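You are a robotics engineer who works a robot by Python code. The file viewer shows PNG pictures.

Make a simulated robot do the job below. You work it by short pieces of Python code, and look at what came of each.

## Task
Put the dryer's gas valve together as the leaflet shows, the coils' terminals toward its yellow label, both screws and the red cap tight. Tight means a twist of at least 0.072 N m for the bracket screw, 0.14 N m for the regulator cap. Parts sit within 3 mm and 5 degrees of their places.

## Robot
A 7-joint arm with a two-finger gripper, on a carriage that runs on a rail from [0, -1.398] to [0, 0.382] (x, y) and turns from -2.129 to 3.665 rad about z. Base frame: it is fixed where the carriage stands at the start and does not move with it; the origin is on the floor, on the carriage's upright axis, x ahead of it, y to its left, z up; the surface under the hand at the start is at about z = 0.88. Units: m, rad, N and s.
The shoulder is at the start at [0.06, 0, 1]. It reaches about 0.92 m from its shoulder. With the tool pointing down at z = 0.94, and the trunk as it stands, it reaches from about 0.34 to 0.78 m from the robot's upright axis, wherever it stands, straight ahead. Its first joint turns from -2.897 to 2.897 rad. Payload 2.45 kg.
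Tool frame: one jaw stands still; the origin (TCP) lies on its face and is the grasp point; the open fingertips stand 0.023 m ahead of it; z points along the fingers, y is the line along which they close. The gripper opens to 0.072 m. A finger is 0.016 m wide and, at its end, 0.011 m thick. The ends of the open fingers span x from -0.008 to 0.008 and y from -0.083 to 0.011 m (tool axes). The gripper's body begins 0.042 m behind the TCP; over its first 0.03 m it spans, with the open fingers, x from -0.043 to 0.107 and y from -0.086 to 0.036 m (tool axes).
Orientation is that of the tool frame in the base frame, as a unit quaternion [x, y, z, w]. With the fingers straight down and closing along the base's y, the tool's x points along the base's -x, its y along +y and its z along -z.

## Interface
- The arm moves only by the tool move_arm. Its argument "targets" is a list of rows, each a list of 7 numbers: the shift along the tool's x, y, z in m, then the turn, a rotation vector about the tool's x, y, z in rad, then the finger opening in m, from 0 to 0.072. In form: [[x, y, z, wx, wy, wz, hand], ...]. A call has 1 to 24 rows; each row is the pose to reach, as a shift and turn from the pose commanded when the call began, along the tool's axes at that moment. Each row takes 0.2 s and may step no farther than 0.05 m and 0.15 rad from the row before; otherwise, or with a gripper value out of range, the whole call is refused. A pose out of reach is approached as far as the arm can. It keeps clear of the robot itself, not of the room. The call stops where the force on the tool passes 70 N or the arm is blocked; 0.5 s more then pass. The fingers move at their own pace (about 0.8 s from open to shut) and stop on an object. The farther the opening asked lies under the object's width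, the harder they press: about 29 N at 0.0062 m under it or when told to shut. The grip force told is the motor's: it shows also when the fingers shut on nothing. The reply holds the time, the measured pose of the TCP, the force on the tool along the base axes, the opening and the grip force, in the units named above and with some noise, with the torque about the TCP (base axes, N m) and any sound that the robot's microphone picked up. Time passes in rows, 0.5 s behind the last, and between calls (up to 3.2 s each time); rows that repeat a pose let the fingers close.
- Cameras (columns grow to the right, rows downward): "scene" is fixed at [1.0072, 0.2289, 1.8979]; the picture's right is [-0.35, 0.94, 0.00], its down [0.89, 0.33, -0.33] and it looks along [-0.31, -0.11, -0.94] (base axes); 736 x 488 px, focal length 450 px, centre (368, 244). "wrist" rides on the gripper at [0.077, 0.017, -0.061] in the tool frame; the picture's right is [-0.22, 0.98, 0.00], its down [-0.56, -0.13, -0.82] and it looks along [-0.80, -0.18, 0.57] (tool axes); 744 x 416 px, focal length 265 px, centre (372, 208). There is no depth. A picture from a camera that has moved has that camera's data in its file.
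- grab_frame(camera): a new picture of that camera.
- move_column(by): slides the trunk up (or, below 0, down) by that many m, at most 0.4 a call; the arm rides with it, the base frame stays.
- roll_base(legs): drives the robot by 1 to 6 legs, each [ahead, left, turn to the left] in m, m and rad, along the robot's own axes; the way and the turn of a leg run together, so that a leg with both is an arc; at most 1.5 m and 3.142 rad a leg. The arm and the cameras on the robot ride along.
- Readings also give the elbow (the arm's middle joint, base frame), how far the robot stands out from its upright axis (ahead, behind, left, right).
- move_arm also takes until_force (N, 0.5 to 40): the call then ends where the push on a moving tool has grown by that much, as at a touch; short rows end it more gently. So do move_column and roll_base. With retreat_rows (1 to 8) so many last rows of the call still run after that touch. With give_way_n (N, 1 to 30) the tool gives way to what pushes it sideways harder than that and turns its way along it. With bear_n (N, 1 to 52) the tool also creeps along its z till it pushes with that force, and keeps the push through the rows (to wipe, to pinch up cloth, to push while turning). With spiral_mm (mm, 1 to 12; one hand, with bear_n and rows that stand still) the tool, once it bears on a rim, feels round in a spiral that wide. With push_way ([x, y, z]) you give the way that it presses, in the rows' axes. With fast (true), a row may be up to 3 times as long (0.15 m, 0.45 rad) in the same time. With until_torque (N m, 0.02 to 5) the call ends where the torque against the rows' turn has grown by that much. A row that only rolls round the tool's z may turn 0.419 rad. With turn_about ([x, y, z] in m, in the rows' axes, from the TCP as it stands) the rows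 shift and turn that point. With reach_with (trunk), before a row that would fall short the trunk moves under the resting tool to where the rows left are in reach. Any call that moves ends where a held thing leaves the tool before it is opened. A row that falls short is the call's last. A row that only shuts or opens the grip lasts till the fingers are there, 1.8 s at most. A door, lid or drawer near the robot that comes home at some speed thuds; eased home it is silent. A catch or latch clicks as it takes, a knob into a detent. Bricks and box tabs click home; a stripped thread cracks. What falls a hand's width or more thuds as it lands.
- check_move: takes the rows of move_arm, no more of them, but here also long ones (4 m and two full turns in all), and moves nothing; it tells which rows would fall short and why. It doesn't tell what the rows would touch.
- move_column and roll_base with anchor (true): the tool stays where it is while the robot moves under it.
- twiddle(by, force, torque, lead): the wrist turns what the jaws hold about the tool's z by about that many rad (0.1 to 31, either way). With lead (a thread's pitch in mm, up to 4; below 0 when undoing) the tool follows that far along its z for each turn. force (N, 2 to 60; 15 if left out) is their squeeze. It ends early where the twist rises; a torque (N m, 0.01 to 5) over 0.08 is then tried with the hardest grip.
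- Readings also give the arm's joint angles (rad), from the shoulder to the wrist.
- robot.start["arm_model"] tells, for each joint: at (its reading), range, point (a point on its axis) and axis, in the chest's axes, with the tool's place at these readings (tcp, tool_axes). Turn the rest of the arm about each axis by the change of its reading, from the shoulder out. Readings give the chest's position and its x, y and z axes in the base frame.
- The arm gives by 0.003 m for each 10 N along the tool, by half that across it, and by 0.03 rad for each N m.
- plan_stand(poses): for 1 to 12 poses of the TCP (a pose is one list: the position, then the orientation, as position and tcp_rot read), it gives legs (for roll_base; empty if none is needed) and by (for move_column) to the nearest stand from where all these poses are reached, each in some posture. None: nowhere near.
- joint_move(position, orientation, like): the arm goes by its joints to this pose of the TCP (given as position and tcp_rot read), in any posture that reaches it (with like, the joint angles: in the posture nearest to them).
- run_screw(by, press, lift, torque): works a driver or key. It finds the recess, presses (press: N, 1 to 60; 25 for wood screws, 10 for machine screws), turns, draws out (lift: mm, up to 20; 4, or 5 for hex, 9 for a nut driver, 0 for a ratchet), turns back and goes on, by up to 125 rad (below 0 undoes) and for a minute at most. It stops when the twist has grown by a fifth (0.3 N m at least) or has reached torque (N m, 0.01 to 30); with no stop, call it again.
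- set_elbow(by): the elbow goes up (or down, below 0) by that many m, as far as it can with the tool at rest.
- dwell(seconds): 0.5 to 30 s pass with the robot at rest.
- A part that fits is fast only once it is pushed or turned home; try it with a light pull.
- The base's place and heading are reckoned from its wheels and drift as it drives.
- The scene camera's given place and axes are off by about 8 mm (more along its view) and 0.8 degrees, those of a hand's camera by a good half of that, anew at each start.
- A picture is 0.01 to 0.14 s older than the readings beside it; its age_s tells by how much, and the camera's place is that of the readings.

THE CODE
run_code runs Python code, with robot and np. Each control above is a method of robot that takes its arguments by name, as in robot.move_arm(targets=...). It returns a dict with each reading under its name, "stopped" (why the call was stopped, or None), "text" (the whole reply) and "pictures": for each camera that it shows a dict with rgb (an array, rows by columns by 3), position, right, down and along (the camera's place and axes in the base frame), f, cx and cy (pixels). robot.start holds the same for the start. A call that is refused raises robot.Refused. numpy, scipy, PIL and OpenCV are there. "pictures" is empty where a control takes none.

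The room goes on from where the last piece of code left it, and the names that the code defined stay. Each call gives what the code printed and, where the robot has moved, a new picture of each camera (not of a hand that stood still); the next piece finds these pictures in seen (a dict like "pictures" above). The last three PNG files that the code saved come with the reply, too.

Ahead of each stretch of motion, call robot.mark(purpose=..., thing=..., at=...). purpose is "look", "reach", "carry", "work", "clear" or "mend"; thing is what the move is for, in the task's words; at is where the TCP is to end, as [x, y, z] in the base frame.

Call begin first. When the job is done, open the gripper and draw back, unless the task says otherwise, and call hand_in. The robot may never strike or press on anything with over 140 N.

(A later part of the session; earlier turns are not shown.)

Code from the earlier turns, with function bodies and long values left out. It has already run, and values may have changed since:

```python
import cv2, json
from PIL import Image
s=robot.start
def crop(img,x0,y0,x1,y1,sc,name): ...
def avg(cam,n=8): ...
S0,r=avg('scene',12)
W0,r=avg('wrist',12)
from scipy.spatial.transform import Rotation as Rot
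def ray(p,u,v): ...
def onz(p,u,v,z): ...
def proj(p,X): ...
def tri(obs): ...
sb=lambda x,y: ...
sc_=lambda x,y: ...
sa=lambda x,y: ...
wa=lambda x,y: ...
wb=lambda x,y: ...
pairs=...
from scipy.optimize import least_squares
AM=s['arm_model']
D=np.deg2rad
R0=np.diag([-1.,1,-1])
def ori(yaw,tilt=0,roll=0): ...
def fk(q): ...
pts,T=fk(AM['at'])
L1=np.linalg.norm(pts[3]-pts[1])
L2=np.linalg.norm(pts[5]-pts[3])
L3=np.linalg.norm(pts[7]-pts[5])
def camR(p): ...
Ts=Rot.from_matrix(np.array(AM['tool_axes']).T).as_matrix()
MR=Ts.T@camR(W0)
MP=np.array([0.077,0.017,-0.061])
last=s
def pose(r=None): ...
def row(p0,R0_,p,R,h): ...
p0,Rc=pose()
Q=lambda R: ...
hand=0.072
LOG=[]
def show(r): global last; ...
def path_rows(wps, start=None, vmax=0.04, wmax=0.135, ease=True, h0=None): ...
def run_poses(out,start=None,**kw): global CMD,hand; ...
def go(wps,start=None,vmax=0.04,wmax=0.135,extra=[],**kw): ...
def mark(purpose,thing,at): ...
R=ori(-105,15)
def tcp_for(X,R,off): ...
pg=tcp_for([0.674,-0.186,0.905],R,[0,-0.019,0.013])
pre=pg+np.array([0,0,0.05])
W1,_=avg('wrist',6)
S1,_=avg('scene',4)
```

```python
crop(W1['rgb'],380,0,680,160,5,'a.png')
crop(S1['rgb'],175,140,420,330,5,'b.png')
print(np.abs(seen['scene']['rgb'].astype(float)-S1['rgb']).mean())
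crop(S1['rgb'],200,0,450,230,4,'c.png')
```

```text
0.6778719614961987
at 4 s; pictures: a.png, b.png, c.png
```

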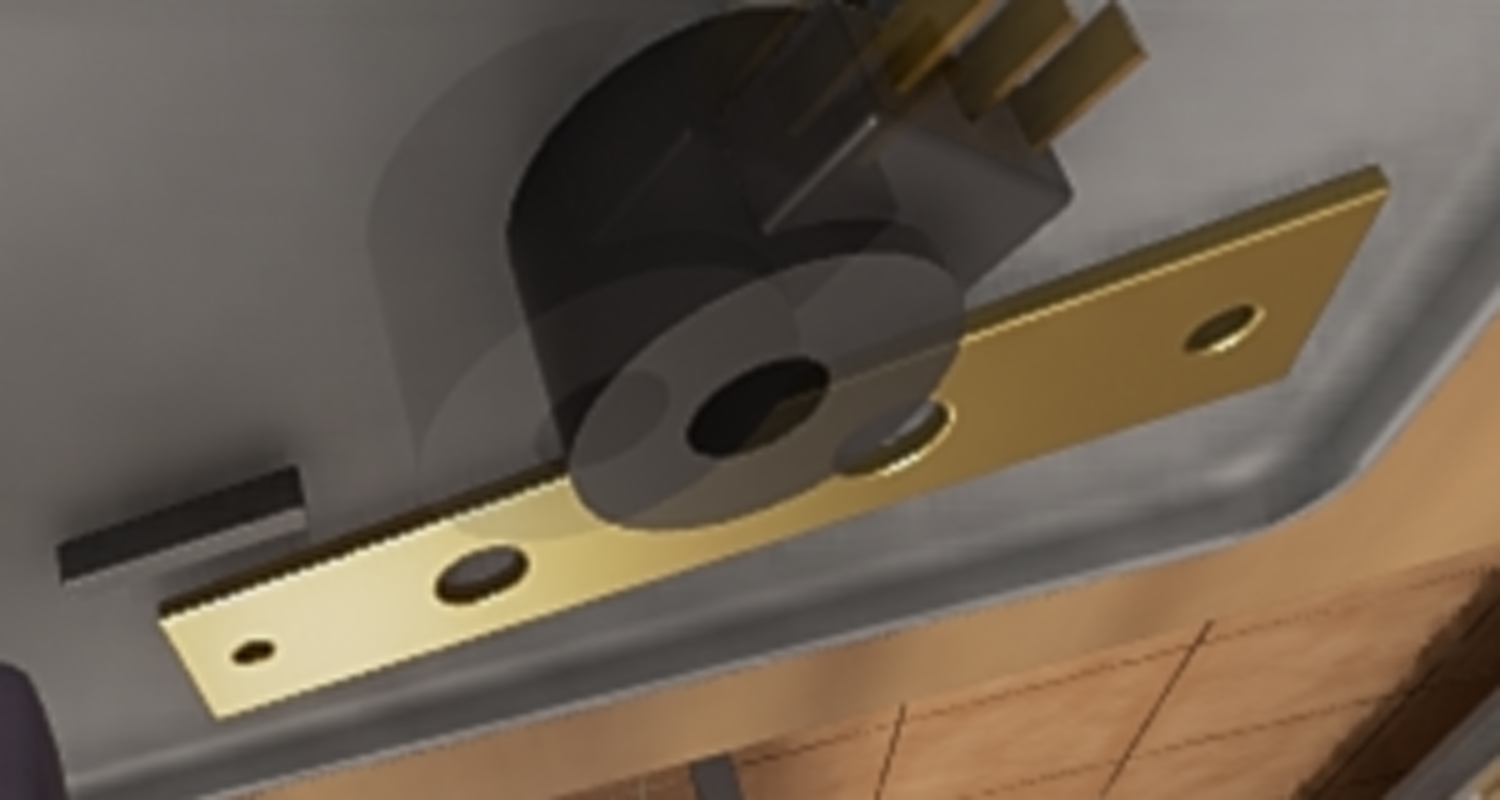

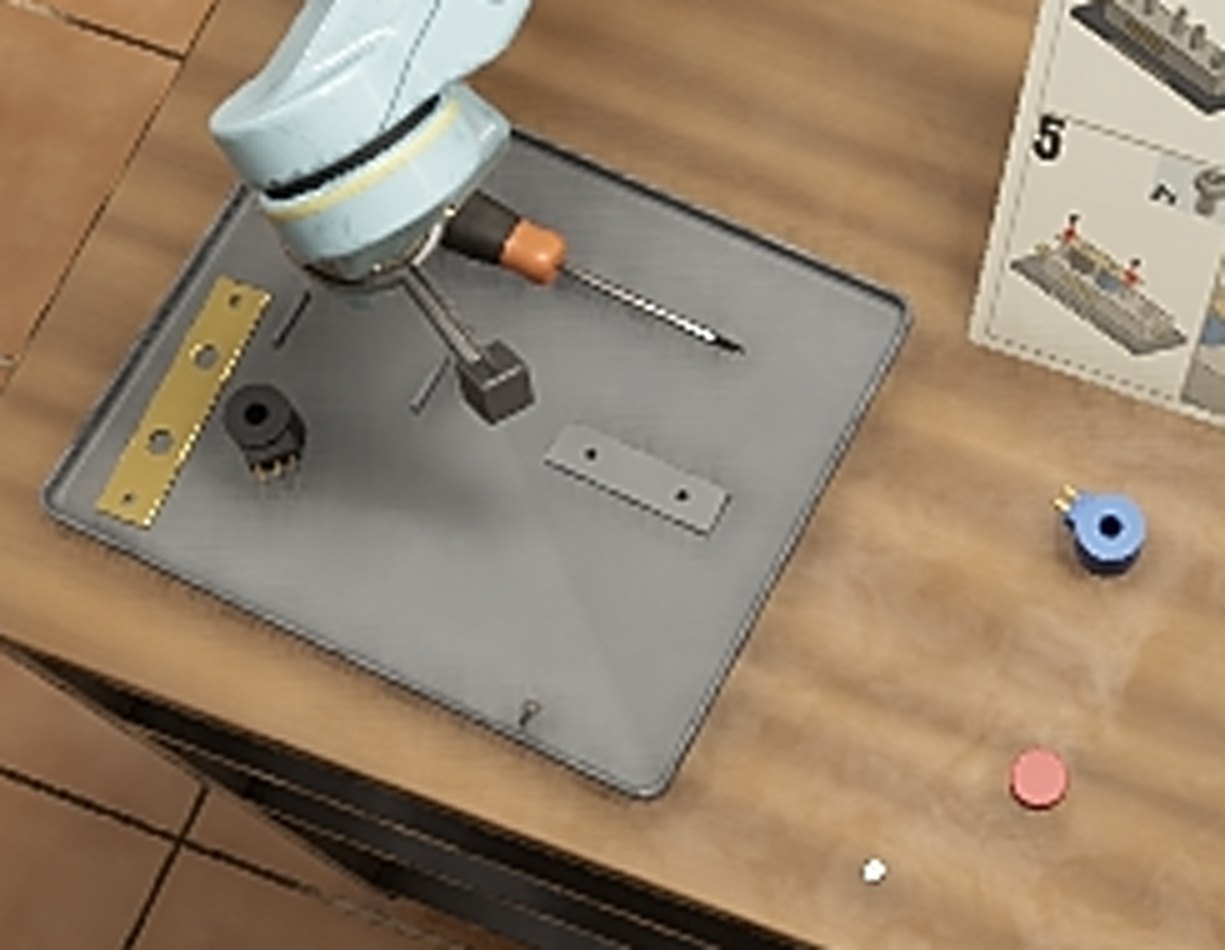

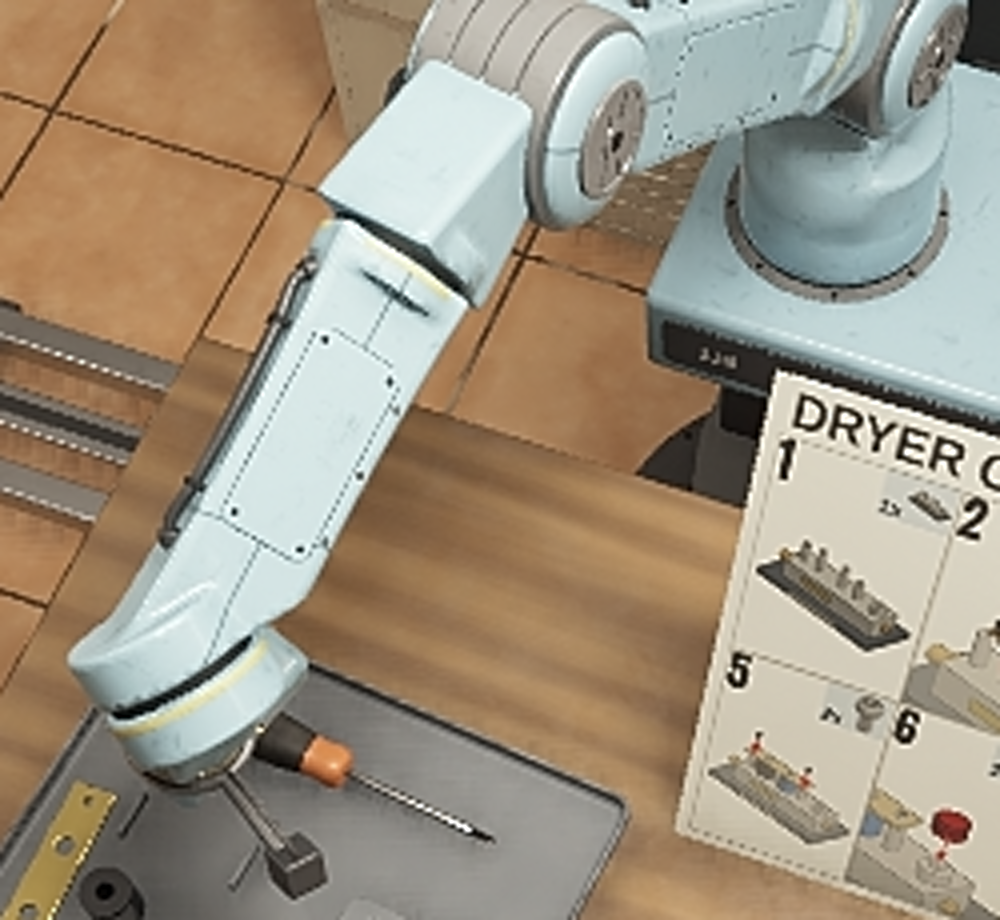

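```python
def avg(cam,n=5):
    robot.grab_frame(camera=cam)
    L=[];C=[]
    for i in range(n):
        p=robot.grab_frame(camera=cam)['pictures'][cam]; L.append(p['rgb'].astype(np.float32)); C.append([p[k] for k in('position','right','down','along')])
    p=dict(p); p['rgb']=np.mean(L,0); p['spread']=np.ptp(np.array(C),axis=0).max(1)
    return p
W1=avg('wrist');S1=avg('scene')
print({a:b for a,b in W1.items() if a!='rgb'})
def toolpose(p):
    R=camR(p)@MR.T; return p['position']-R@MP,R
print(toolpose(W1)[0],Q(toolpose(W1)[1]))
pts,T=fk(last['joint angles']);print(pts[7],last['chest position'],last['chest axes'],Q(T))
crop(W1['rgb'],380,0,680,160,5,'a.png')
crop(W1['rgb'],110,0,410,200,5,'b.png')
crop(W0['rgb'],265,120,355,200,14,'c.png')
```

```text
{'position': array([ 0.7332, -0.103 ,  1.006 ]), 'right': array([ 0.8875, -0.4569,  0.0603]), 'down': array([-0.2085, -0.2814,  0.9367]), 'along': array([-0.4109, -0.8439, -0.3449]), 'f': 264.9, 'cx': 372.0, 'cy': 208.0, 'age_s': 0.026, 'spread': array([0., 0., 0., 0.])}
[ 0.6935 -0.1859  0.9674] [0.7864490903431874, 0.6031157437434681, -0.10470541491479562, 0.08237720579539584]
[ 0.6933 -0.1869 -0.034 ] [-0.0002, -0.0009, 0.9989] [[1.0, 0.0, 0.0], [0.0, 1.0, 0.0001], [0.0, -0.0001, 1.0]] [0.786404207385155, 0.6038742075308937, -0.10275339044484383, 0.07966244308299063]
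at 4 s; pictures: a.png, b.png, c.png
```

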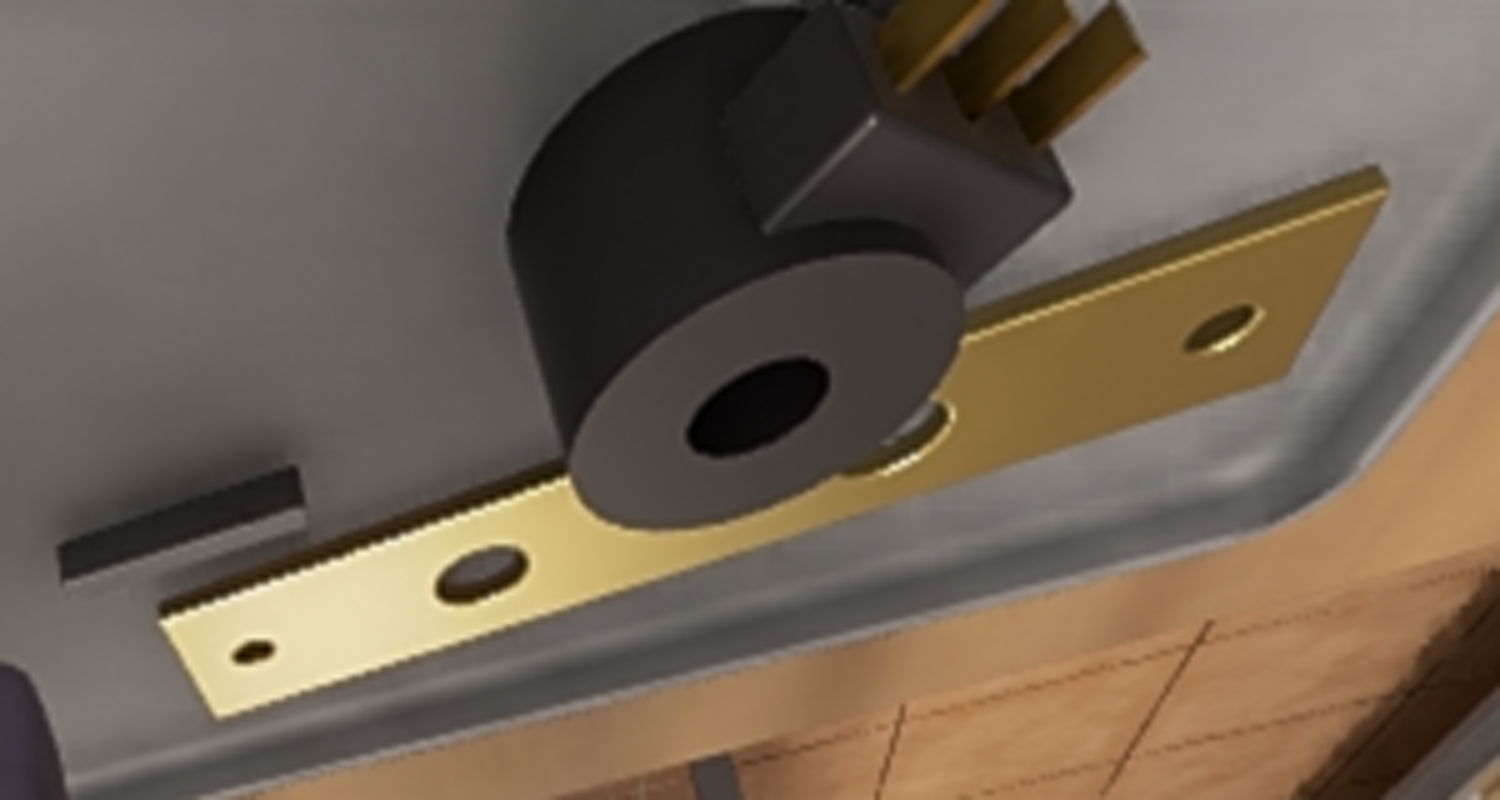

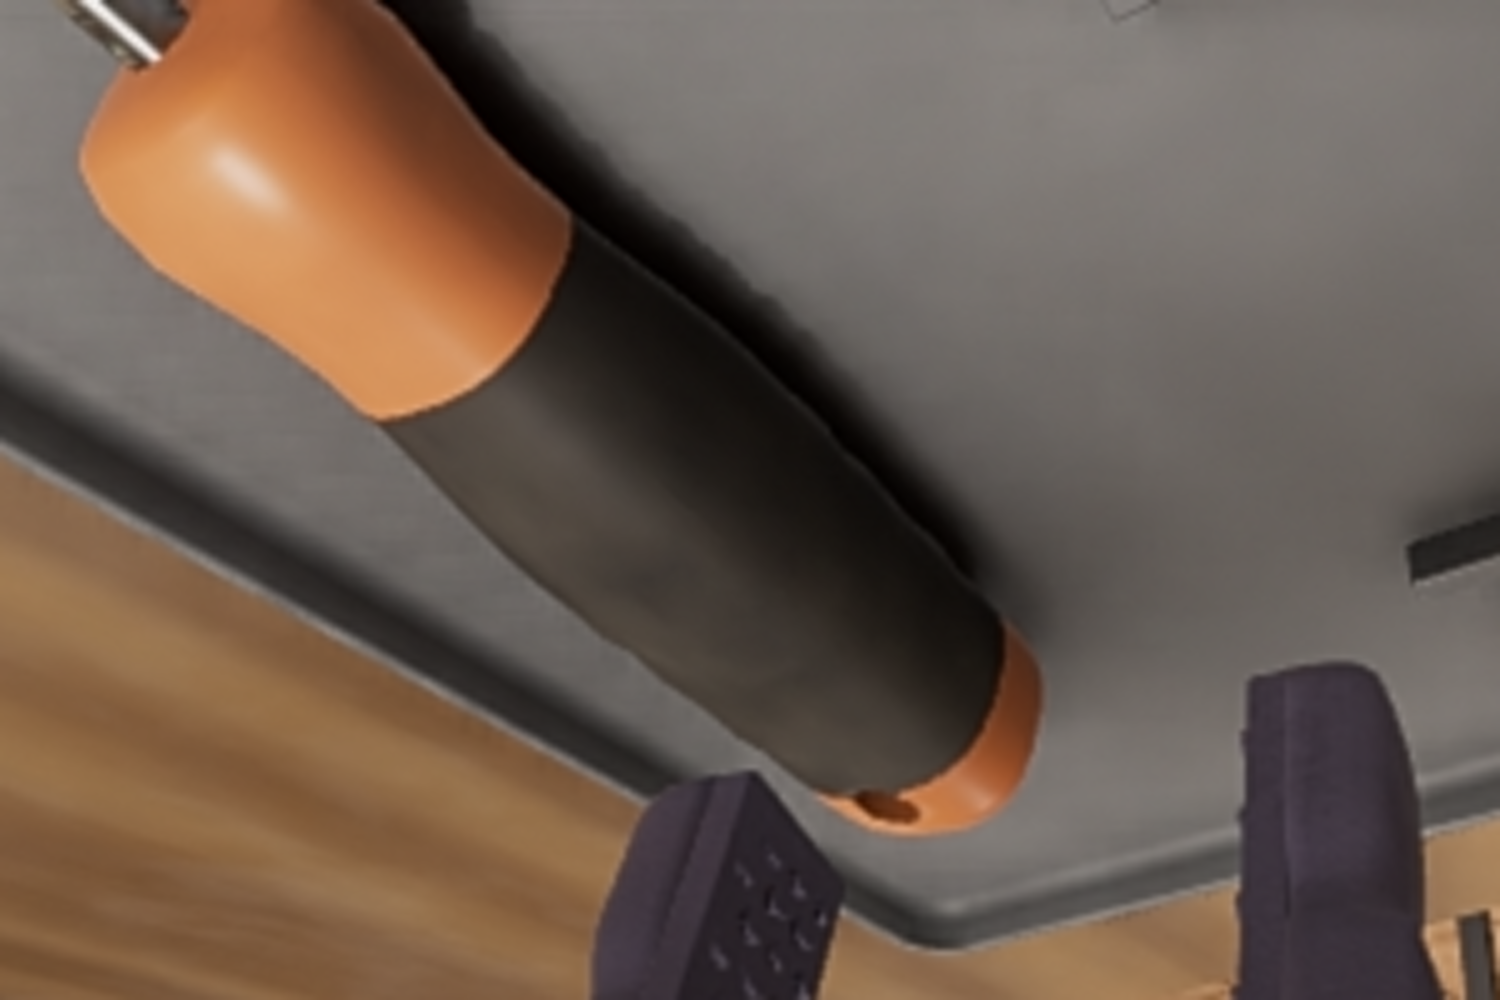

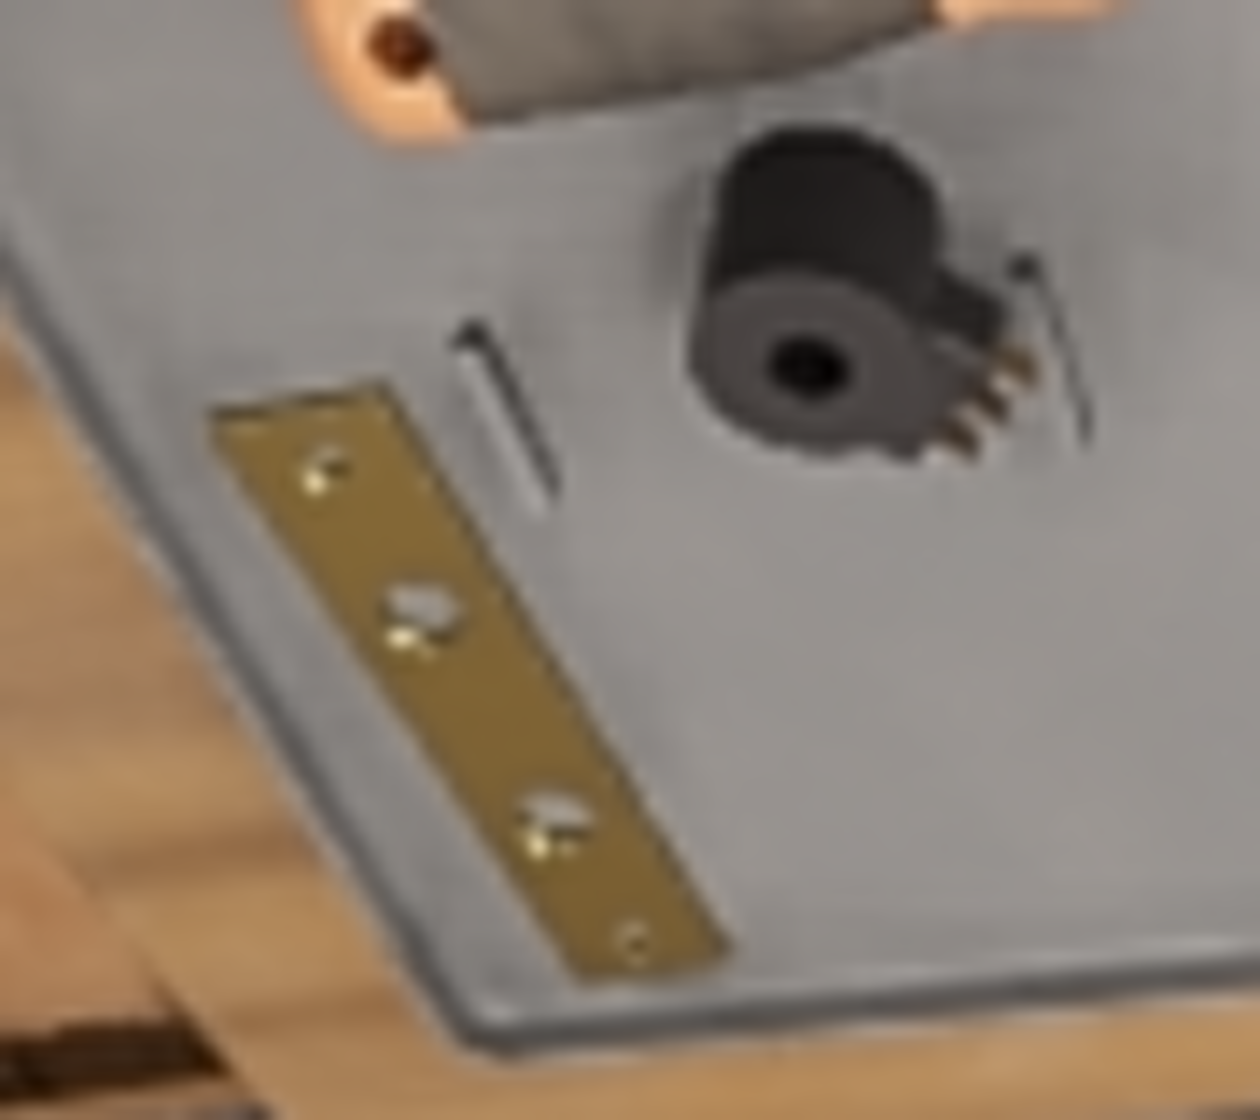

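```python
print({a:b for a,b in last['pictures']['wrist'].items() if a!='rgb'})
FING=[((0.008,-0.0719,0.023),(90+443/4,110+223/4)),((-0.008,-0.0719,0.023),(90+532/4,110+303/4)),((0.008,-0.0419,0.023),(110+755/5,771/5)),((-0.008,-0.0419,0.023),(110+845/5,885/5)),((0.008,0,0.023),(110+1250/5,679/5))]
TC=dict(position=MP,right=MR[:,0],down=MR[:,1],along=MR[:,2],f=264.9,cx=372,cy=208)
for X,uv in FING: print(proj(TC,X),uv)
w1a=lambda x,y:(380+x/5,y/5); w1b=lambda x,y:(110+x/5,y/5); w0c=lambda x,y:(265+x/14,120+y/14)
OBS={k:[('S',*a),('W0',*b)] for k,(a,b) in pairs.items() if k not in('screwT','screwTray','body c1','body c2','body c4','leaf bl')}
OBS['br h1']=[('S',*sb(236,301)),('W0',*w0c(326,469)),('W1',*w1a(253,652))]
OBS['br h2']=[('S',*sb(204,355)),('W0',*w0c(421,617)),('W1',*w1a(482,574))]
OBS['br h3']=[('S',*sb(160,441)),('W0',*w0c(555,823))]
OBS['br h4']=[('S',*sb(128,498)),('W0',*w0c(634,940)),('W1',*w1a(1223,329))]
OBS['br c1']=[('S',*sb(272,291)),('W0',*w0c(385,391)),('W1',*w1a(160,622))]
OBS['br c2']=[('S',*sb(222,275)),('W0',*w0c(206,421)),('W1',*w1a(219,722))]
OBS['br c3']=[('S',*sb(96,509)),('W0',*w0c(584,987)),('W1',*w1a(1288,377))]
OBS['br c4']=[('S',*sb(147,526)),('W0',*w0c(738,966)),('W1',*w1a(1391,187))]
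OBS['sd hole']=[('S',*sb(398,172)),('W0',*w0c(401,46)),('W1',*w1b(887,807))]
OBS['black2']=[('S',*sb(255,413)),('W1',*w1a(759,408))]
VIEWS={'S':S0,'W0':W0,'W1':W1}
for k,o in OBS.items():
    if len(o)==3: print(k,tri([(VIEWS[v],a,b) for v,a,b in o[1:]]))
```

```text
Traceback (most recent call last):
  File "code8", line 2, in <module>
    print({a:b for a,b in last['pictures']['wrist'].items() if a!='rgb'})
                          ~~~~~~~~~~~~~~~~^^^^^^^^^
KeyError: 'wrist'
at 4 s; pictures: none, as the robot has not moved
```

```python
FING=[((0.008,-0.0719,0.023),(90+443/4,110+223/4)),((-0.008,-0.0719,0.023),(90+532/4,110+303/4)),((0.008,-0.0419,0.023),(110+755/5,771/5)),((-0.008,-0.0419,0.023),(110+845/5,885/5)),((0.008,0,0.023),(110+1250/5,679/5))]
TC=dict(position=MP,right=MR[:,0],down=MR[:,1],along=MR[:,2],f=264.9,cx=372,cy=208)
for X,uv in FING: print(proj(TC,X),uv)
w1a=lambda x,y:(380+x/5,y/5); w1b=lambda x,y:(110+x/5,y/5); w0c=lambda x,y:(265+x/14,120+y/14)
OBS={k:[('S',*a),('W0',*b)] for k,(a,b) in pairs.items() if k not in('screwT','screwTray','body c1','body c2','body c4','leaf bl')}
OBS['br h1']=[('S',*sb(236,301)),('W0',*w0c(326,469)),('W1',*w1a(253,652))]
OBS['br h2']=[('S',*sb(204,355)),('W0',*w0c(421,617)),('W1',*w1a(482,574))]
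OBS['br h3']=[('S',*sb(160,441)),('W0',*w0c(555,823))]
OBS['br h4']=[('S',*sb(128,498)),('W0',*w0c(634,940)),('W1',*w1a(1223,329))]
OBS['br c1']=[('S',*sb(272,291)),('W0',*w0c(385,391)),('W1',*w1a(160,622))]
OBS['br c2']=[('S',*sb(222,275)),('W0',*w0c(206,421)),('W1',*w1a(219,722))]
OBS['br c3']=[('S',*sb(96,509)),('W0',*w0c(584,987)),('W1',*w1a(1288,377))]
OBS['br c4']=[('S',*sb(147,526)),('W0',*w0c(738,966)),('W1',*w1a(1391,187))]
OBS['sd hole']=[('S',*sb(398,172)),('W0',*w0c(401,46)),('W1',*w1b(887,807))]
OBS['black2']=[('S',*sb(255,413)),('W1',*w1a(759,408))]
VIEWS={'S':S0,'W0':W0,'W1':W1}
for k,o in OBS.items():
    if len(o)==3: print(k,tri([(VIEWS[v],a,b) for v,a,b in o[1:]]))
```

```text
[213.1659 166.2929] (200.75, 165.75)
[235.5396 188.3397] (223.0, 185.75)
[273.6956 155.5737] (261.0, 154.2)
[290.9231 179.6373] (279.0, 177.0)
[368.4885 138.7869] (360.0, 135.8)
br h1 (array([ 0.7032, -0.2783,  0.8854]), array([0.0023, 0.0023]))
br h2 (array([ 0.7364, -0.2802,  0.8833]), array([0.0019, 0.0019]))
br h4 (array([ 0.8207, -0.2831,  0.8804]), array([0.0005, 0.0005]))
sd hole (array([ 0.6187, -0.2186,  0.9148]), array([0.0025, 0.0025]))
br c1 (array([ 0.6928, -0.2642,  0.8844]), array([0.0017, 0.0017]))
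br c2 (array([ 0.6927, -0.2925,  0.8848]), array([0.0009, 0.0009]))
br c3 (array([ 0.8307, -0.2967,  0.8806]), array([0.0003, 0.0003]))
br c4 (array([ 0.8309, -0.2681,  0.8805]), array([0.0006, 0.0006]))
at 4 s; pictures: none, as the robot has not moved
```

```python
SAMEZ=[['br h1','br h2','br h3','br h4','br c1','br c2','br c3','br c4'],['plate c1','plate c2','plate c3','plate c4'],['post near','post far']]
def adj(p,d,e=None,fs=0,k1=0):
    Rm=camR(p); pos=np.array(p['position'])+Rm@d[:3]; Rm=Rm@Rot.from_rotvec(d[3:6]).as_matrix()
    if e is not None: pos=pos+e[:3]; Rm=Rot.from_rotvec(e[3:6]).as_matrix()@Rm
    q=dict(p); q.update(position=pos,right=Rm[:,0],down=Rm[:,1],along=Rm[:,2],f=p['f']*(1+fs),k1=k1); return q
def proj(p,X):
    d=np.asarray(X)-p['position']; z=d@p['along']; a=(d@p['right'])/z; b=(d@p['down'])/z; g=1+p.get('k1',0)*(a*a+b*b)
    return np.stack([p['cx']+p['f']*a*g,p['cy']+p['f']*b*g],-1)
def ray(p,u,v):
    a0=(u-p['cx'])/p['f'];b0=(v-p['cy'])/p['f'];a,b=a0,b0
    for _ in range(12): g=1+p.get('k1',0)*(a*a+b*b);a,b=a0/g,b0/g
    d=np.array(p['along'])+np.array(p['right'])*a+np.array(p['down'])*b
    return np.array(p['position'],float),d/np.linalg.norm(d)
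ZFIX={}
def bundle(sf=0.01,sk=0.03,verbose=True):
    global CAL,PTS,EV
    names=list(OBS); wv=[v for v in VIEWS if v!='S']
    x0=np.concatenate([np.zeros(18+6*len(wv))]+[tri([(VIEWS[v],a,b) for v,a,b in OBS[k]])[0] for k in names]); n0=18+6*len(wv)
    def cams(x):
        C={'S':adj(VIEWS['S'],x[6:12],None,x[14],x[15])}
        for i,v in enumerate(wv): C[v]=adj(VIEWS[v],x[:6],x[18+6*i:24+6*i],x[12],x[13])
        return C
    def res(x,det=False):
        C=cams(x);X=dict(zip(names,x[n0:].reshape(-1,3)));o=[]
        for k in names:
            for v,a,b in OBS[k]:
                e=proj(C[v],X[k])-(a,b);o.append(e/0.4)
                if det and np.abs(e).max()>0.8: print('  ',k,v,e)
        tc=adj(TC,x[:6],None,x[12],x[13])
        for P_,uv in FING:
            P_=np.array(P_)+[0,x[16]*(1 if P_[1]==0 else -1),x[17]]; e=proj(tc,P_)-uv;o.append(e/0.7)
            if det: print('   f',e)
        for g in SAMEZ:
            z=np.array([X[k][2] for k in g]);o.append((z-z.mean())/0.0002)
        for k,z in ZFIX.items(): o.append([(X[k][2]-z)/0.0006])
        o+=[x[:3]/0.004,x[3:6]/0.007,x[6:9]/0.009,x[9:12]/0.012,x[12:16]/[sf,sk,sf,sk],x[16:18]/0.0004]
        o.append(x[18:n0]/np.tile([0.0007]*3+[0.003]*3,len(wv)))
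        return np.concatenate(o)
    r=least_squares(res,x0,loss='soft_l1',f_scale=2,x_scale=0.001);x=r.x;CAL=x[:18];PTS=dict(zip(names,x[n0:].reshape(-1,3)));EV=dict(zip(wv,x[18:n0].reshape(-1,6)))
    if verbose:
        sd=np.sqrt(np.diag(np.linalg.inv(r.jac.T@r.jac)))
        print('cost',r.cost,'\nwrist',x[:6],sd[:6],'\nscene',x[6:12],'\nf,k',x[12:18],sd[12:18]);print(EV);res(x,True)
    return cams(x)
C=bundle(1e-5,1e-5)
C=bundle()
for k,v in PTS.items(): print(k,v)
```

```text
cost 20.99671117957758 
wrist [ 0.004   0.0003  0.0013 -0.0038  0.0015  0.002 ] [0.0005 0.0006 0.0012 0.0036 0.0042 0.0032] 
scene [ 0.0027  0.0027 -0.0134 -0.0046 -0.0065 -0.0061] 
f,k [ 0.     -0.     -0.     -0.      0.0008  0.    ] [0.     0.     0.     0.     0.0003 0.0004]
{'W0': array([ 0.0001, -0.0001, -0.0001, -0.0007, -0.0008, -0.0008]), 'W1': array([-0.0001,  0.0001,  0.0001,  0.0006, -0.0009, -0.0004])}
   f [-0.6133 -1.1397]
   f [1.059  1.1961]
   f [-0.1896 -0.5922]
   f [0.5603 1.0209]
   f [-0.3096 -0.1231]
cost 19.771623378063907 
wrist [ 0.0041  0.0004  0.0004 -0.0037  0.0017  0.002 ] [0.0006 0.0006 0.0015 0.0036 0.0042 0.0033] 
scene [-0.0001  0.0022 -0.0042 -0.0053 -0.0043 -0.0058] 
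f,k [ 0.0052 -0.0008 -0.0086  0.0055  0.0008 -0.    ] [0.0068 0.0041 0.0076 0.0253 0.0003 0.0004]
{'W0': array([-0.    , -0.0001, -0.0001, -0.001 , -0.0009, -0.0008]), 'W1': array([-0.    ,  0.0001,  0.    ,  0.0007, -0.0012, -0.0002])}
   f [-0.4781 -1.1411]
   f [1.0359 1.1334]
   f [-0.2021 -0.5674]
   f [0.4446 0.9674]
   f [-0.3358 -0.0823]
blue top [0.6719 0.1719 0.9096]
cap top [0.7924 0.1813 0.8918]
plate c1 [0.6752 0.245  0.8917]
plate c2 [0.6217 0.3279 0.8918]
plate c3 [0.8182 0.4512 0.8917]
plate c4 [0.8705 0.3682 0.8917]
post near [0.7138 0.3272 0.9548]
post far [0.8083 0.387  0.9547]
black top [ 0.6839 -0.1889  0.9146]
br h1 [ 0.7066 -0.2742  0.889 ]
br h2 [ 0.7387 -0.2745  0.8889]
br h3 [ 0.7869 -0.2751  0.889 ]
br h4 [ 0.8184 -0.2751  0.8889]
sd tip [ 0.6435 -0.0283  0.8913]
sd hole [ 0.6242 -0.217   0.9163]
grey h [ 0.7229 -0.027   0.8899]
br c1 [ 0.6969 -0.2602  0.8889]
br c2 [ 0.6968 -0.2885  0.889 ]
br c3 [ 0.828  -0.2883  0.8889]
br c4 [ 0.8278 -0.2607  0.889 ]
black2 [ 0.7639 -0.2265  0.9145]
at 4 s; pictures: none, as the robot has not moved
```

```python
C=bundle(1e-5,1e-5,False)
def wcal(p): return adj(p,CAL[:6],None,CAL[12],CAL[13])
def scal(p): return adj(p,CAL[6:12],None,CAL[14],CAL[15])
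def rect(p,c,half,name=None,n=800,ang=0,grid=0.005):
    # top view: picture right = u (angle ang), up = v
    u=np.array([np.cos(D(ang)),np.sin(D(ang)),0]);v=np.array([-u[1],u[0],0])
    t=(np.arange(n)+0.5)/n*2*half-half; A,B=np.meshgrid(t,-t)
    X=np.array(c)+A[...,None]*u+B[...,None]*v; uv=(proj(p,X)-0.5).astype(np.float32)
    im=np.clip(cv2.remap(p['rgb'].astype(np.float32),uv[...,0],uv[...,1],cv2.INTER_CUBIC),0,255)
    im=(255*(im/255)**0.75).astype(np.uint8).copy()
    if grid:
        k=int(half/grid)
        for i in range(-k,k+1):
            for j in range(-k,k+1):
                cv2.circle(im,(int(n/2+i*grid/half*n/2),int(n/2+j*grid/half*n/2)),3 if i==j==0 else 1,(0,255,0),-1)
    if name: Image.fromarray(im).save(name)
    return im
w=C['W1'];Xb=PTS['black2'];print(Xb,PTS['br h1'],PTS['br h4'],PTS['post near'],PTS['post far'],PTS['blue top'],PTS['cap top'])
rect(w,Xb,0.04,'a.png')
for dz in (0.002,0.003,0.004):
    a,b,c,d=[onz(w,*w1a(*q),Xb[2]-dz) for q in [(766,232),(874,119),(1071,192),(968,290)]]
    print([np.rad2deg(np.arctan2(*(v[1::-1]))) for v in (b-a,b-c,c-d)],np.linalg.norm(b-c),np.rad2deg(np.arctan2(*(((b+c)/2-Xb)[1::-1]))),np.linalg.norm(((b+c)/2-Xb)[:2]))
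```

```text
[ 0.7636 -0.2269  0.9142] [ 0.7063 -0.2748  0.8885] [ 0.8183 -0.2757  0.8884] [0.7135 0.3276 0.9548] [0.8081 0.3876 0.9548] [0.6714 0.1723 0.9096] [0.792  0.1818 0.8919]
[np.float64(44.887906969385625), np.float64(134.49017437695053), np.float64(50.407690776156706)] 0.02153246536392902 50.81381683500031 0.02278114008495658
[np.float64(44.8879069693856), np.float64(134.49017437695068), np.float64(50.407690776156414)] 0.0217615738575203 48.131820921668776 0.0222352355360845
[np.float64(44.887906969385675), np.float64(134.49017437695053), np.float64(50.407690776157075)] 0.021990682351111526 45.32133827585106 0.021740434570917785
at 4 s; pictures: a.png
```

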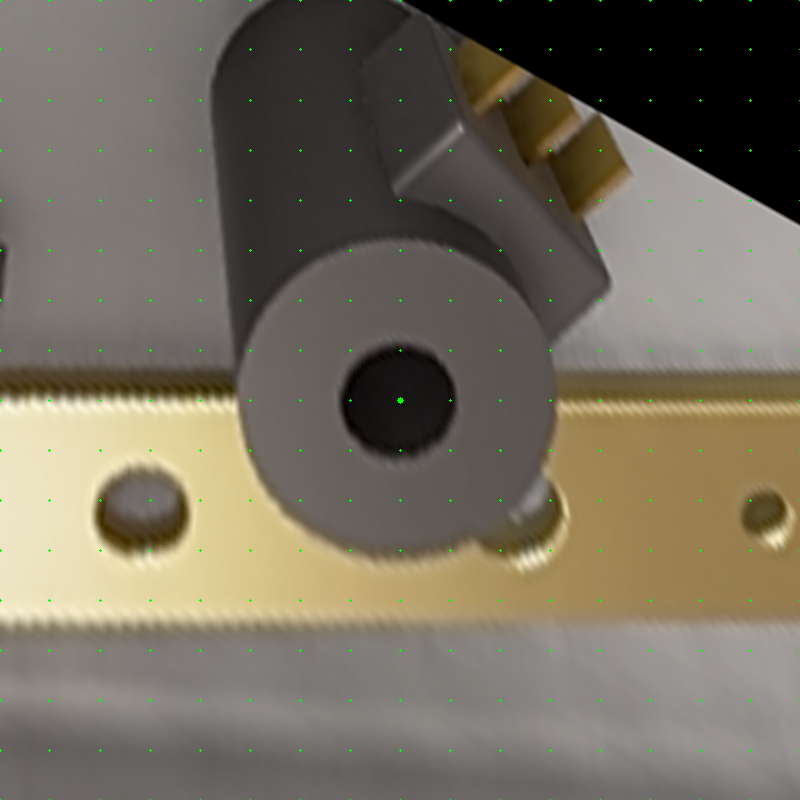

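```python
e=np.array([np.cos(D(45)),np.sin(D(45)),0]);n=np.array([-e[1],e[0],0])
for dz in (0.005,0.006,0.007):
    print([( (onz(w,*w1a(*q),Xb[2]-dz)-Xb)@np.stack([e,n],1)) for q in [(1147,55),(1040,147),(1074,18),(975,118),(900,92)]])
Rk=ori(-45,20)
# tip centre of the fixed pad: 33.5 mm from the coil axis, 17 mm under its top
tip=Xb+e*0.0335+[0,0,-0.017]+0.003*np.array([np.cos(D(-45)),np.sin(D(-45)),0])
pg=tcp_for(tip,Rk,[0,0,0.023]); pre=pg+[0,0,0.032]
print(robot.check_move(targets=[[float(x) for x in row(*CMD,p,Rk,0.056)] for p in (pre,pg)])['text'])
mark('reach','black coil',pg)
r=go([(pre,Rk,0.056)],start=CMD); print(pre,Q(Rk))
W2=avg('wrist'); VIEWS['W2']=W2
print(toolpose(W2)[0],Q(toolpose(W2)[1]))
pts,T=fk(last['joint angles']);print(pts[7],Q(T))
rect(wcal(W2),Xb,0.04,'a.png',ang=45)
crop(W2['rgb'],130,0,430,200,5,'b.png')
```

```text
[array([ 0.0307, -0.0058]), array([ 0.0233, -0.0053]), array([0.031 , 0.0025]), array([0.0236, 0.0023]), array([0.0235, 0.0101])]
[array([ 0.0303, -0.007 ]), array([ 0.0228, -0.0065]), array([0.0307, 0.0015]), array([0.0232, 0.0012]), array([0.0231, 0.0091])]
[array([ 0.03  , -0.0081]), array([ 0.0224, -0.0076]), array([0.0303, 0.0004]), array([0.0227, 0.0002]), array([0.0226, 0.0082])]
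every row is in reach
t: 6.0 | position: [0.7835, -0.2003, 0.9492] | tcp_rot: [0.377, 0.91, -0.067, 0.159] | force: [-0.9, 0.5, 0.7] | moment: [0.0, -0.05, -0.01] | grip_width: 0.0561 | grip_force: 0.1 | joint angles: [0.304, 1.08, 0.243, 0.738, -0.812, 1.265, 0.384] | elbow: [0.4219, -0.1033, 1.1573] | joints allow a turn about the tool's z of: [2.793, -3.491] | robot x, y, heading: [0.0028, -0.0032, -0.005]
[ 0.7838 -0.1998  0.9508] [0.3768696111424634, 0.9098437264664095, -0.06645228065352383, 0.1604299972043605]
[ 0.7839 -0.1996  0.9508] [0.377462048995674, 0.9095702305231083, -0.06778246095183421, 0.16003104480518937]
[ 0.7842 -0.2005 -0.0494] [0.3770095501567729, 0.9098384397948083, -0.06850012325047274, 0.1592656449991861]
at 6 s; pictures: scene, wrist, a.png, b.png
```

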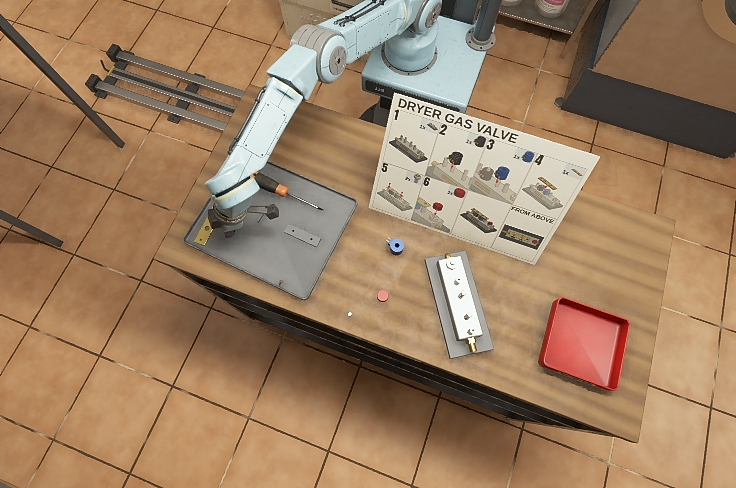

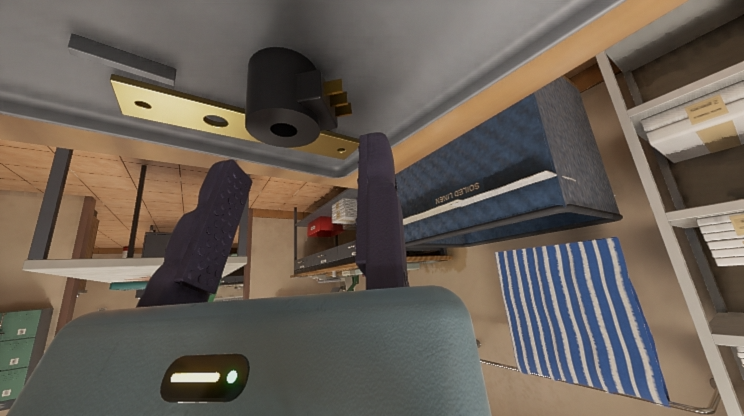

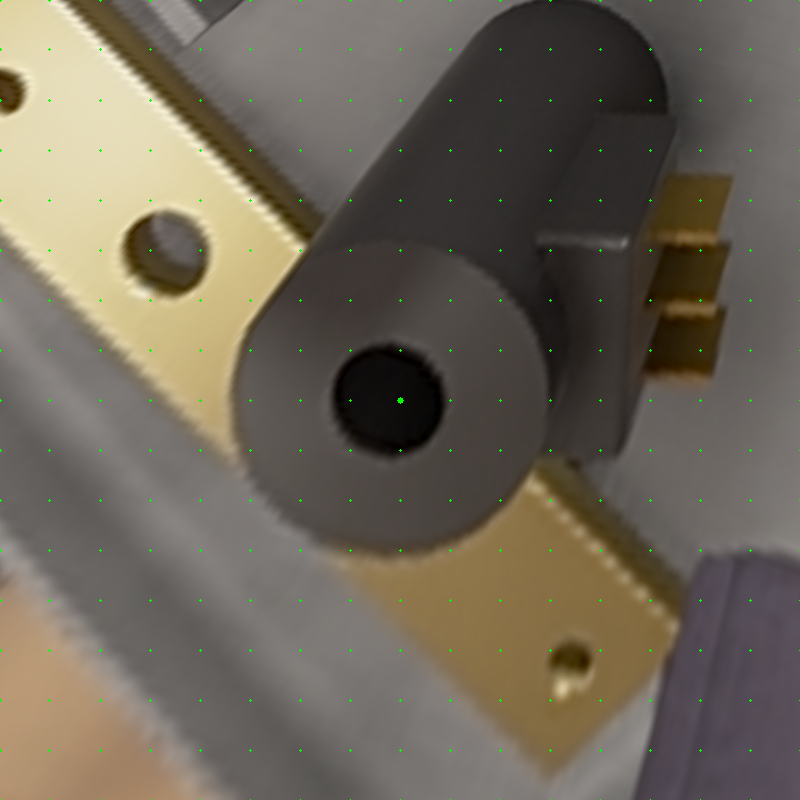

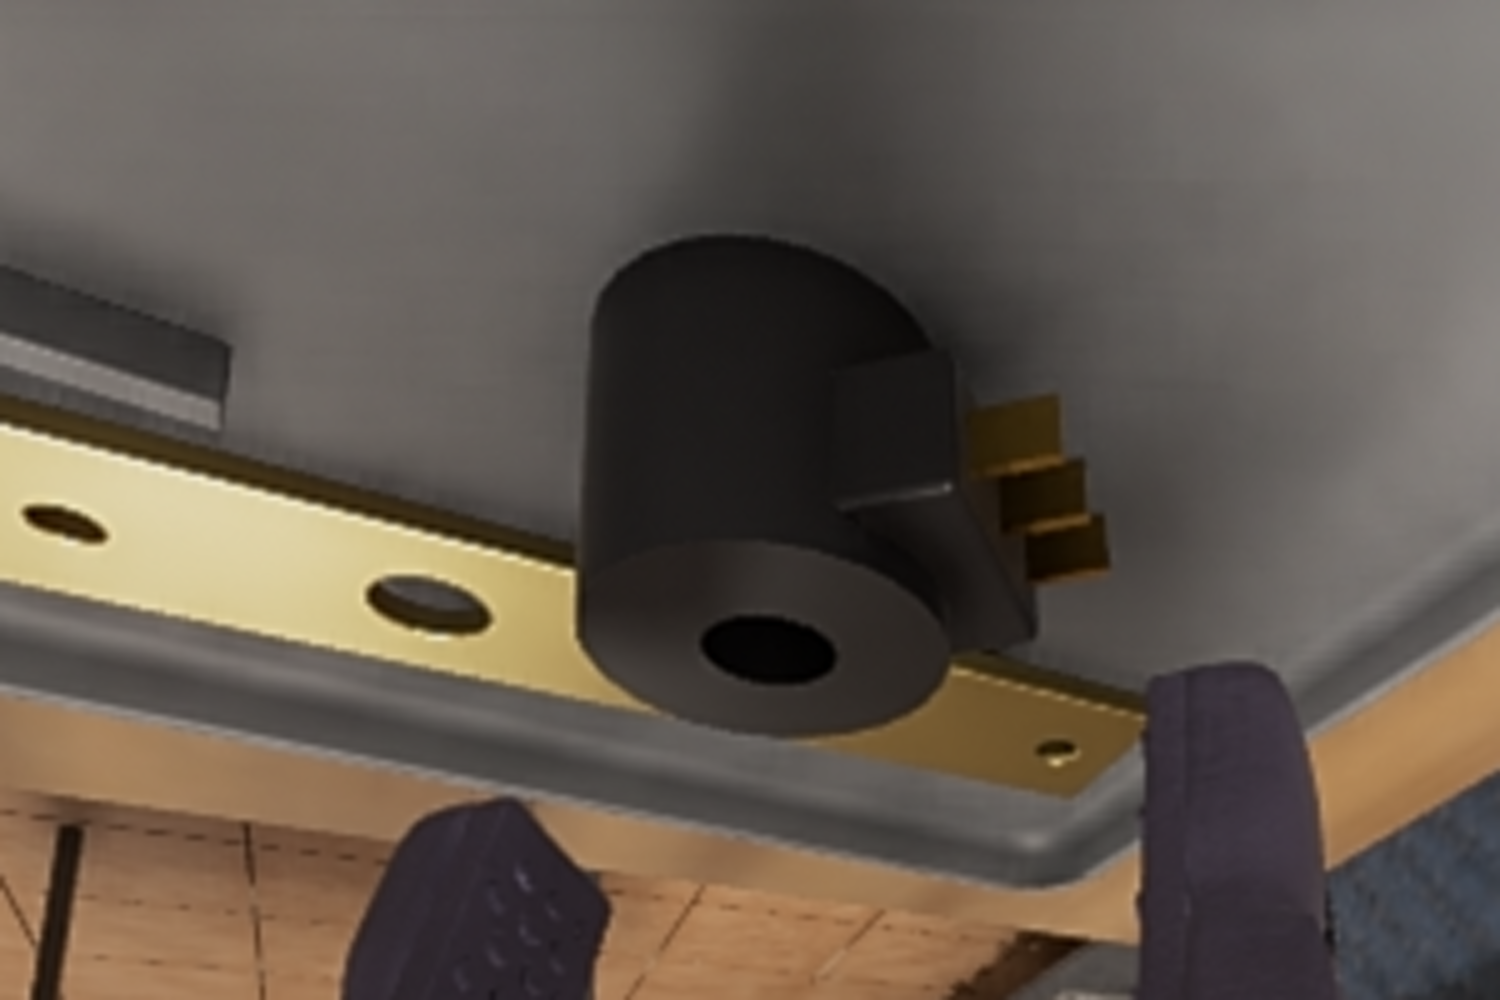

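```python
w2=lambda x,y:(130+x/5,y/5)
OBS['black2'].append(('W2',*w2(769,650)));OBS['br h1'].append(('W2',*w2(66,524)));OBS['br h2'].append(('W2',*w2(429,606)));OBS['br h4'].append(('W2',*w2(1057,752)))
pg=pg-e*0.003
mark('reach','black coil',pg)
r=go([(pg,Rk,0.056)],start=CMD,vmax=0.015,extra=[0.042])
W3=avg('wrist');print(pg,toolpose(W3)[0])
crop(W3['rgb'],170,80,430,280,5,'a.png')
```

```text
t: 7.6 | position: [0.7827, -0.2027, 0.9184] | tcp_rot: [0.379, 0.909, -0.068, 0.159] | force: [-0.1, -0.7, 0.4] | moment: [-0.04, 0.0, 0.03] | grip_width: 0.0457 | grip_force: 11.3 | joint angles: [0.311, 1.098, 0.239, 0.799, -0.798, 1.173, 0.443] | elbow: [0.4231, -0.1054, 1.1479] | joints allow a turn about the tool's z of: [3.142, -3.491] | robot x, y, heading: [0.0028, -0.0032, -0.005]
[ 0.7817 -0.2019  0.9188] [ 0.7833 -0.2014  0.9189]
at 8 s; pictures: scene, wrist, a.png
```

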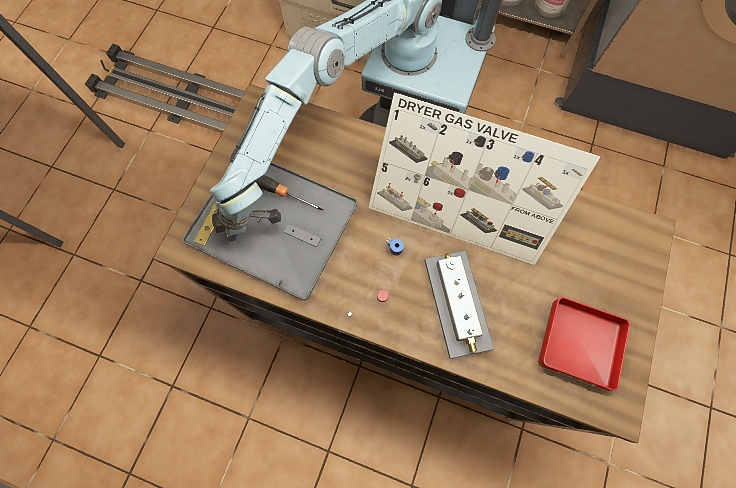

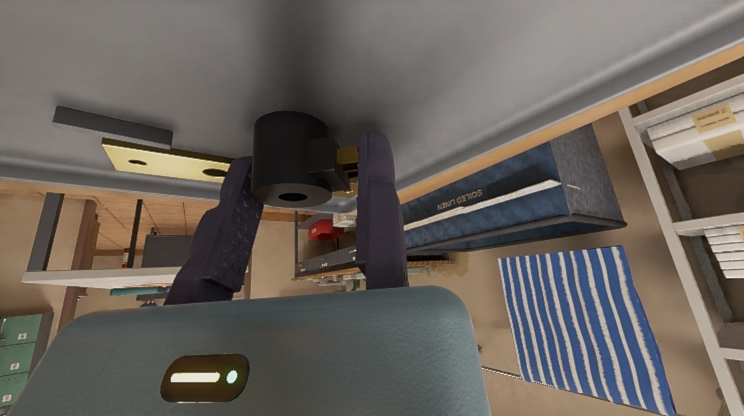

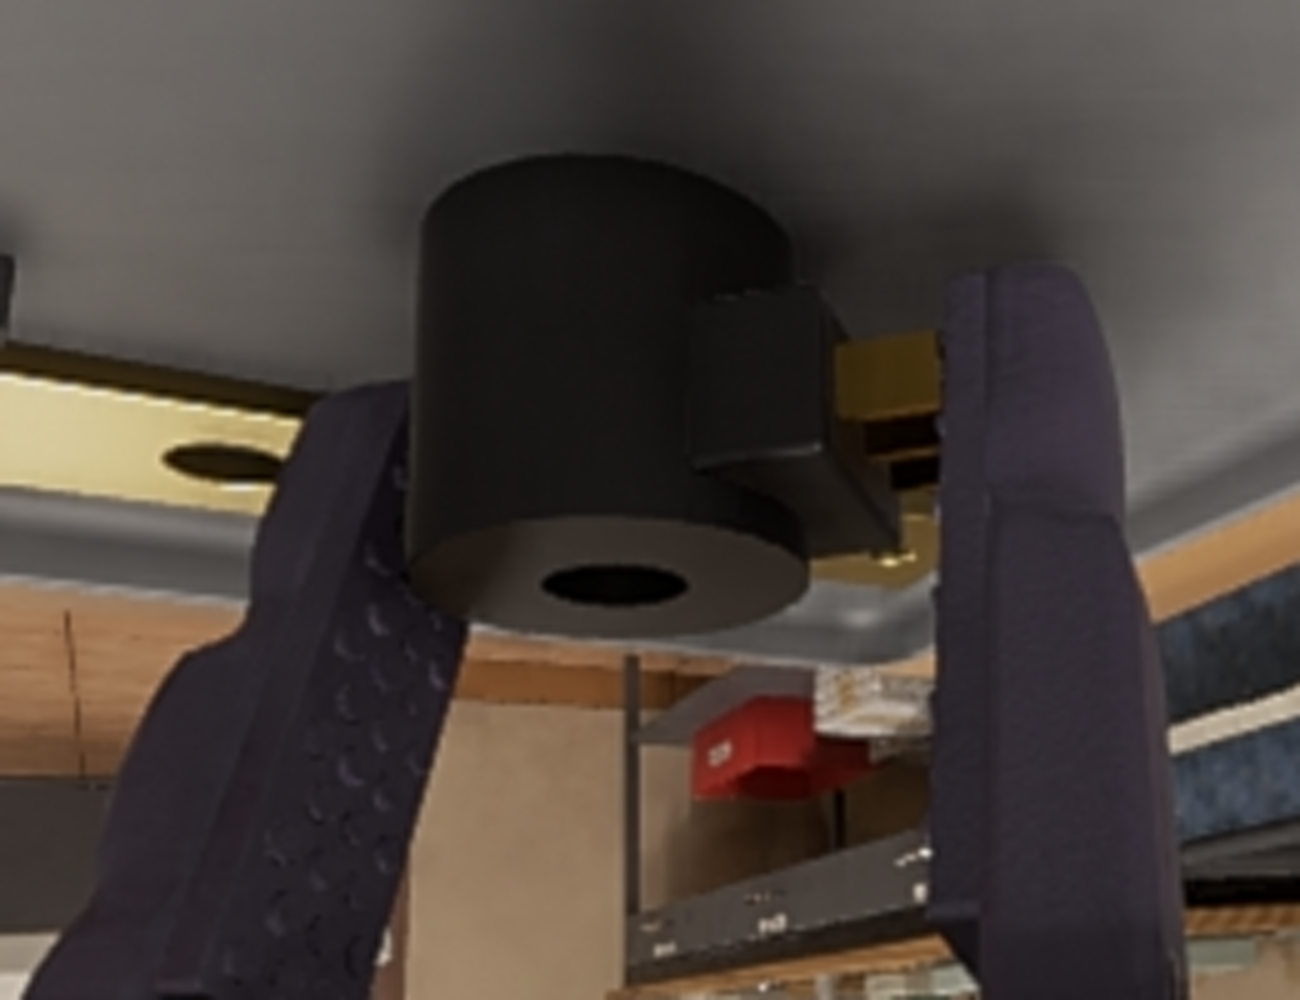

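```python
pn,pf=PTS['post near'].copy(),PTS['post far'].copy()
uv_=(pf-pn);uv_[2]=0;print(np.linalg.norm(uv_));uv_/=np.linalg.norm(uv_);VA=np.rad2deg(np.arctan2(uv_[1],uv_[0]));print(VA)
coil_bot_t=Rk.T@(Xb+[0,0,-0.028]-pg);coil_bot_t[1]=-0.0298;print(coil_bot_t)
Rp=ori(VA,20);postK=pf-uv_*0.032
prep=tcp_for([postK[0],postK[1],0.990],Rp,coil_bot_t)
def clearance(r=None):
    r=r or last; pts,_=fk(r['joint angles']); A=np.array(r['chest axes']).T; P_=pts@A.T+r['chest position']
    sh,el,wr=P_[1],P_[3],P_[5]; S=np.concatenate([np.linspace(sh,el,30),np.linspace(el,wr,30)])
    Lf=np.array([[0.59+(0.445-0.59)*a,y,0.88+0.267*a] for a in np.linspace(0,1,20) for y in np.linspace(0.072,0.495,40)])
    return round(float(np.linalg.norm(S[:,None]-Lf[None],axis=2).min()-0.06),3)
mark('carry','black coil',prep)
show(robot.move_column(by=0.10)); print(last['chest position'],last['trunk travel left (down, up)'],clearance())
CMD=(CMD[0]+[0,0,0.10],CMD[1])
r=go([(prep-[0,0.28,0],Rp,hand)],start=CMD);print(prep,clearance(),last['chest position'])
W4=avg('wrist');VIEWS['W4']=W4
```

```text
0.11204764906080299
32.4258002058155
[ 0.0066 -0.0298  0.0323]
t: 9.3 | position: [0.7815, -0.2026, 1.0178] | tcp_rot: [0.377, 0.91, -0.068, 0.16] | force: [-0.7, -0.2, -0.6] | moment: [0.0, 0.0, -0.03] | grip_width: 0.0457 | grip_force: 16.3 | joint angles: [0.328, 1.101, 0.284, 0.799, -0.846, 1.182, 0.457] | elbow: [0.4213, -0.1097, 1.25] | robot x, y, heading: [0.0028, -0.0032, -0.005]
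[-0.0004, 0.0009, 1.0995] [-0.583, 0.007] 0.14
t: 12.1 | position: [0.7616, 0.1131, 1.0222] | tcp_rot: [-0.274, 0.946, 0.047, 0.168] | force: [-0.3, 0.5, -1.1] | moment: [-0.02, 0.01, -0.01] | grip_width: 0.0457 | grip_force: 16.0 | joint angles: [0.188, 1.028, 0.693, 1.124, -0.857, 0.984, -0.363] | elbow: [0.4183, -0.0434, 1.2866] | joints allow a turn about the tool's z of: [4.538, -2.618] | robot x, y, heading: [0.0028, -0.0032, -0.005]
[0.761  0.393  1.0226] 0.088 [-0.0004, 0.001, 1.1]
at 12 s; pictures: scene, wrist
```

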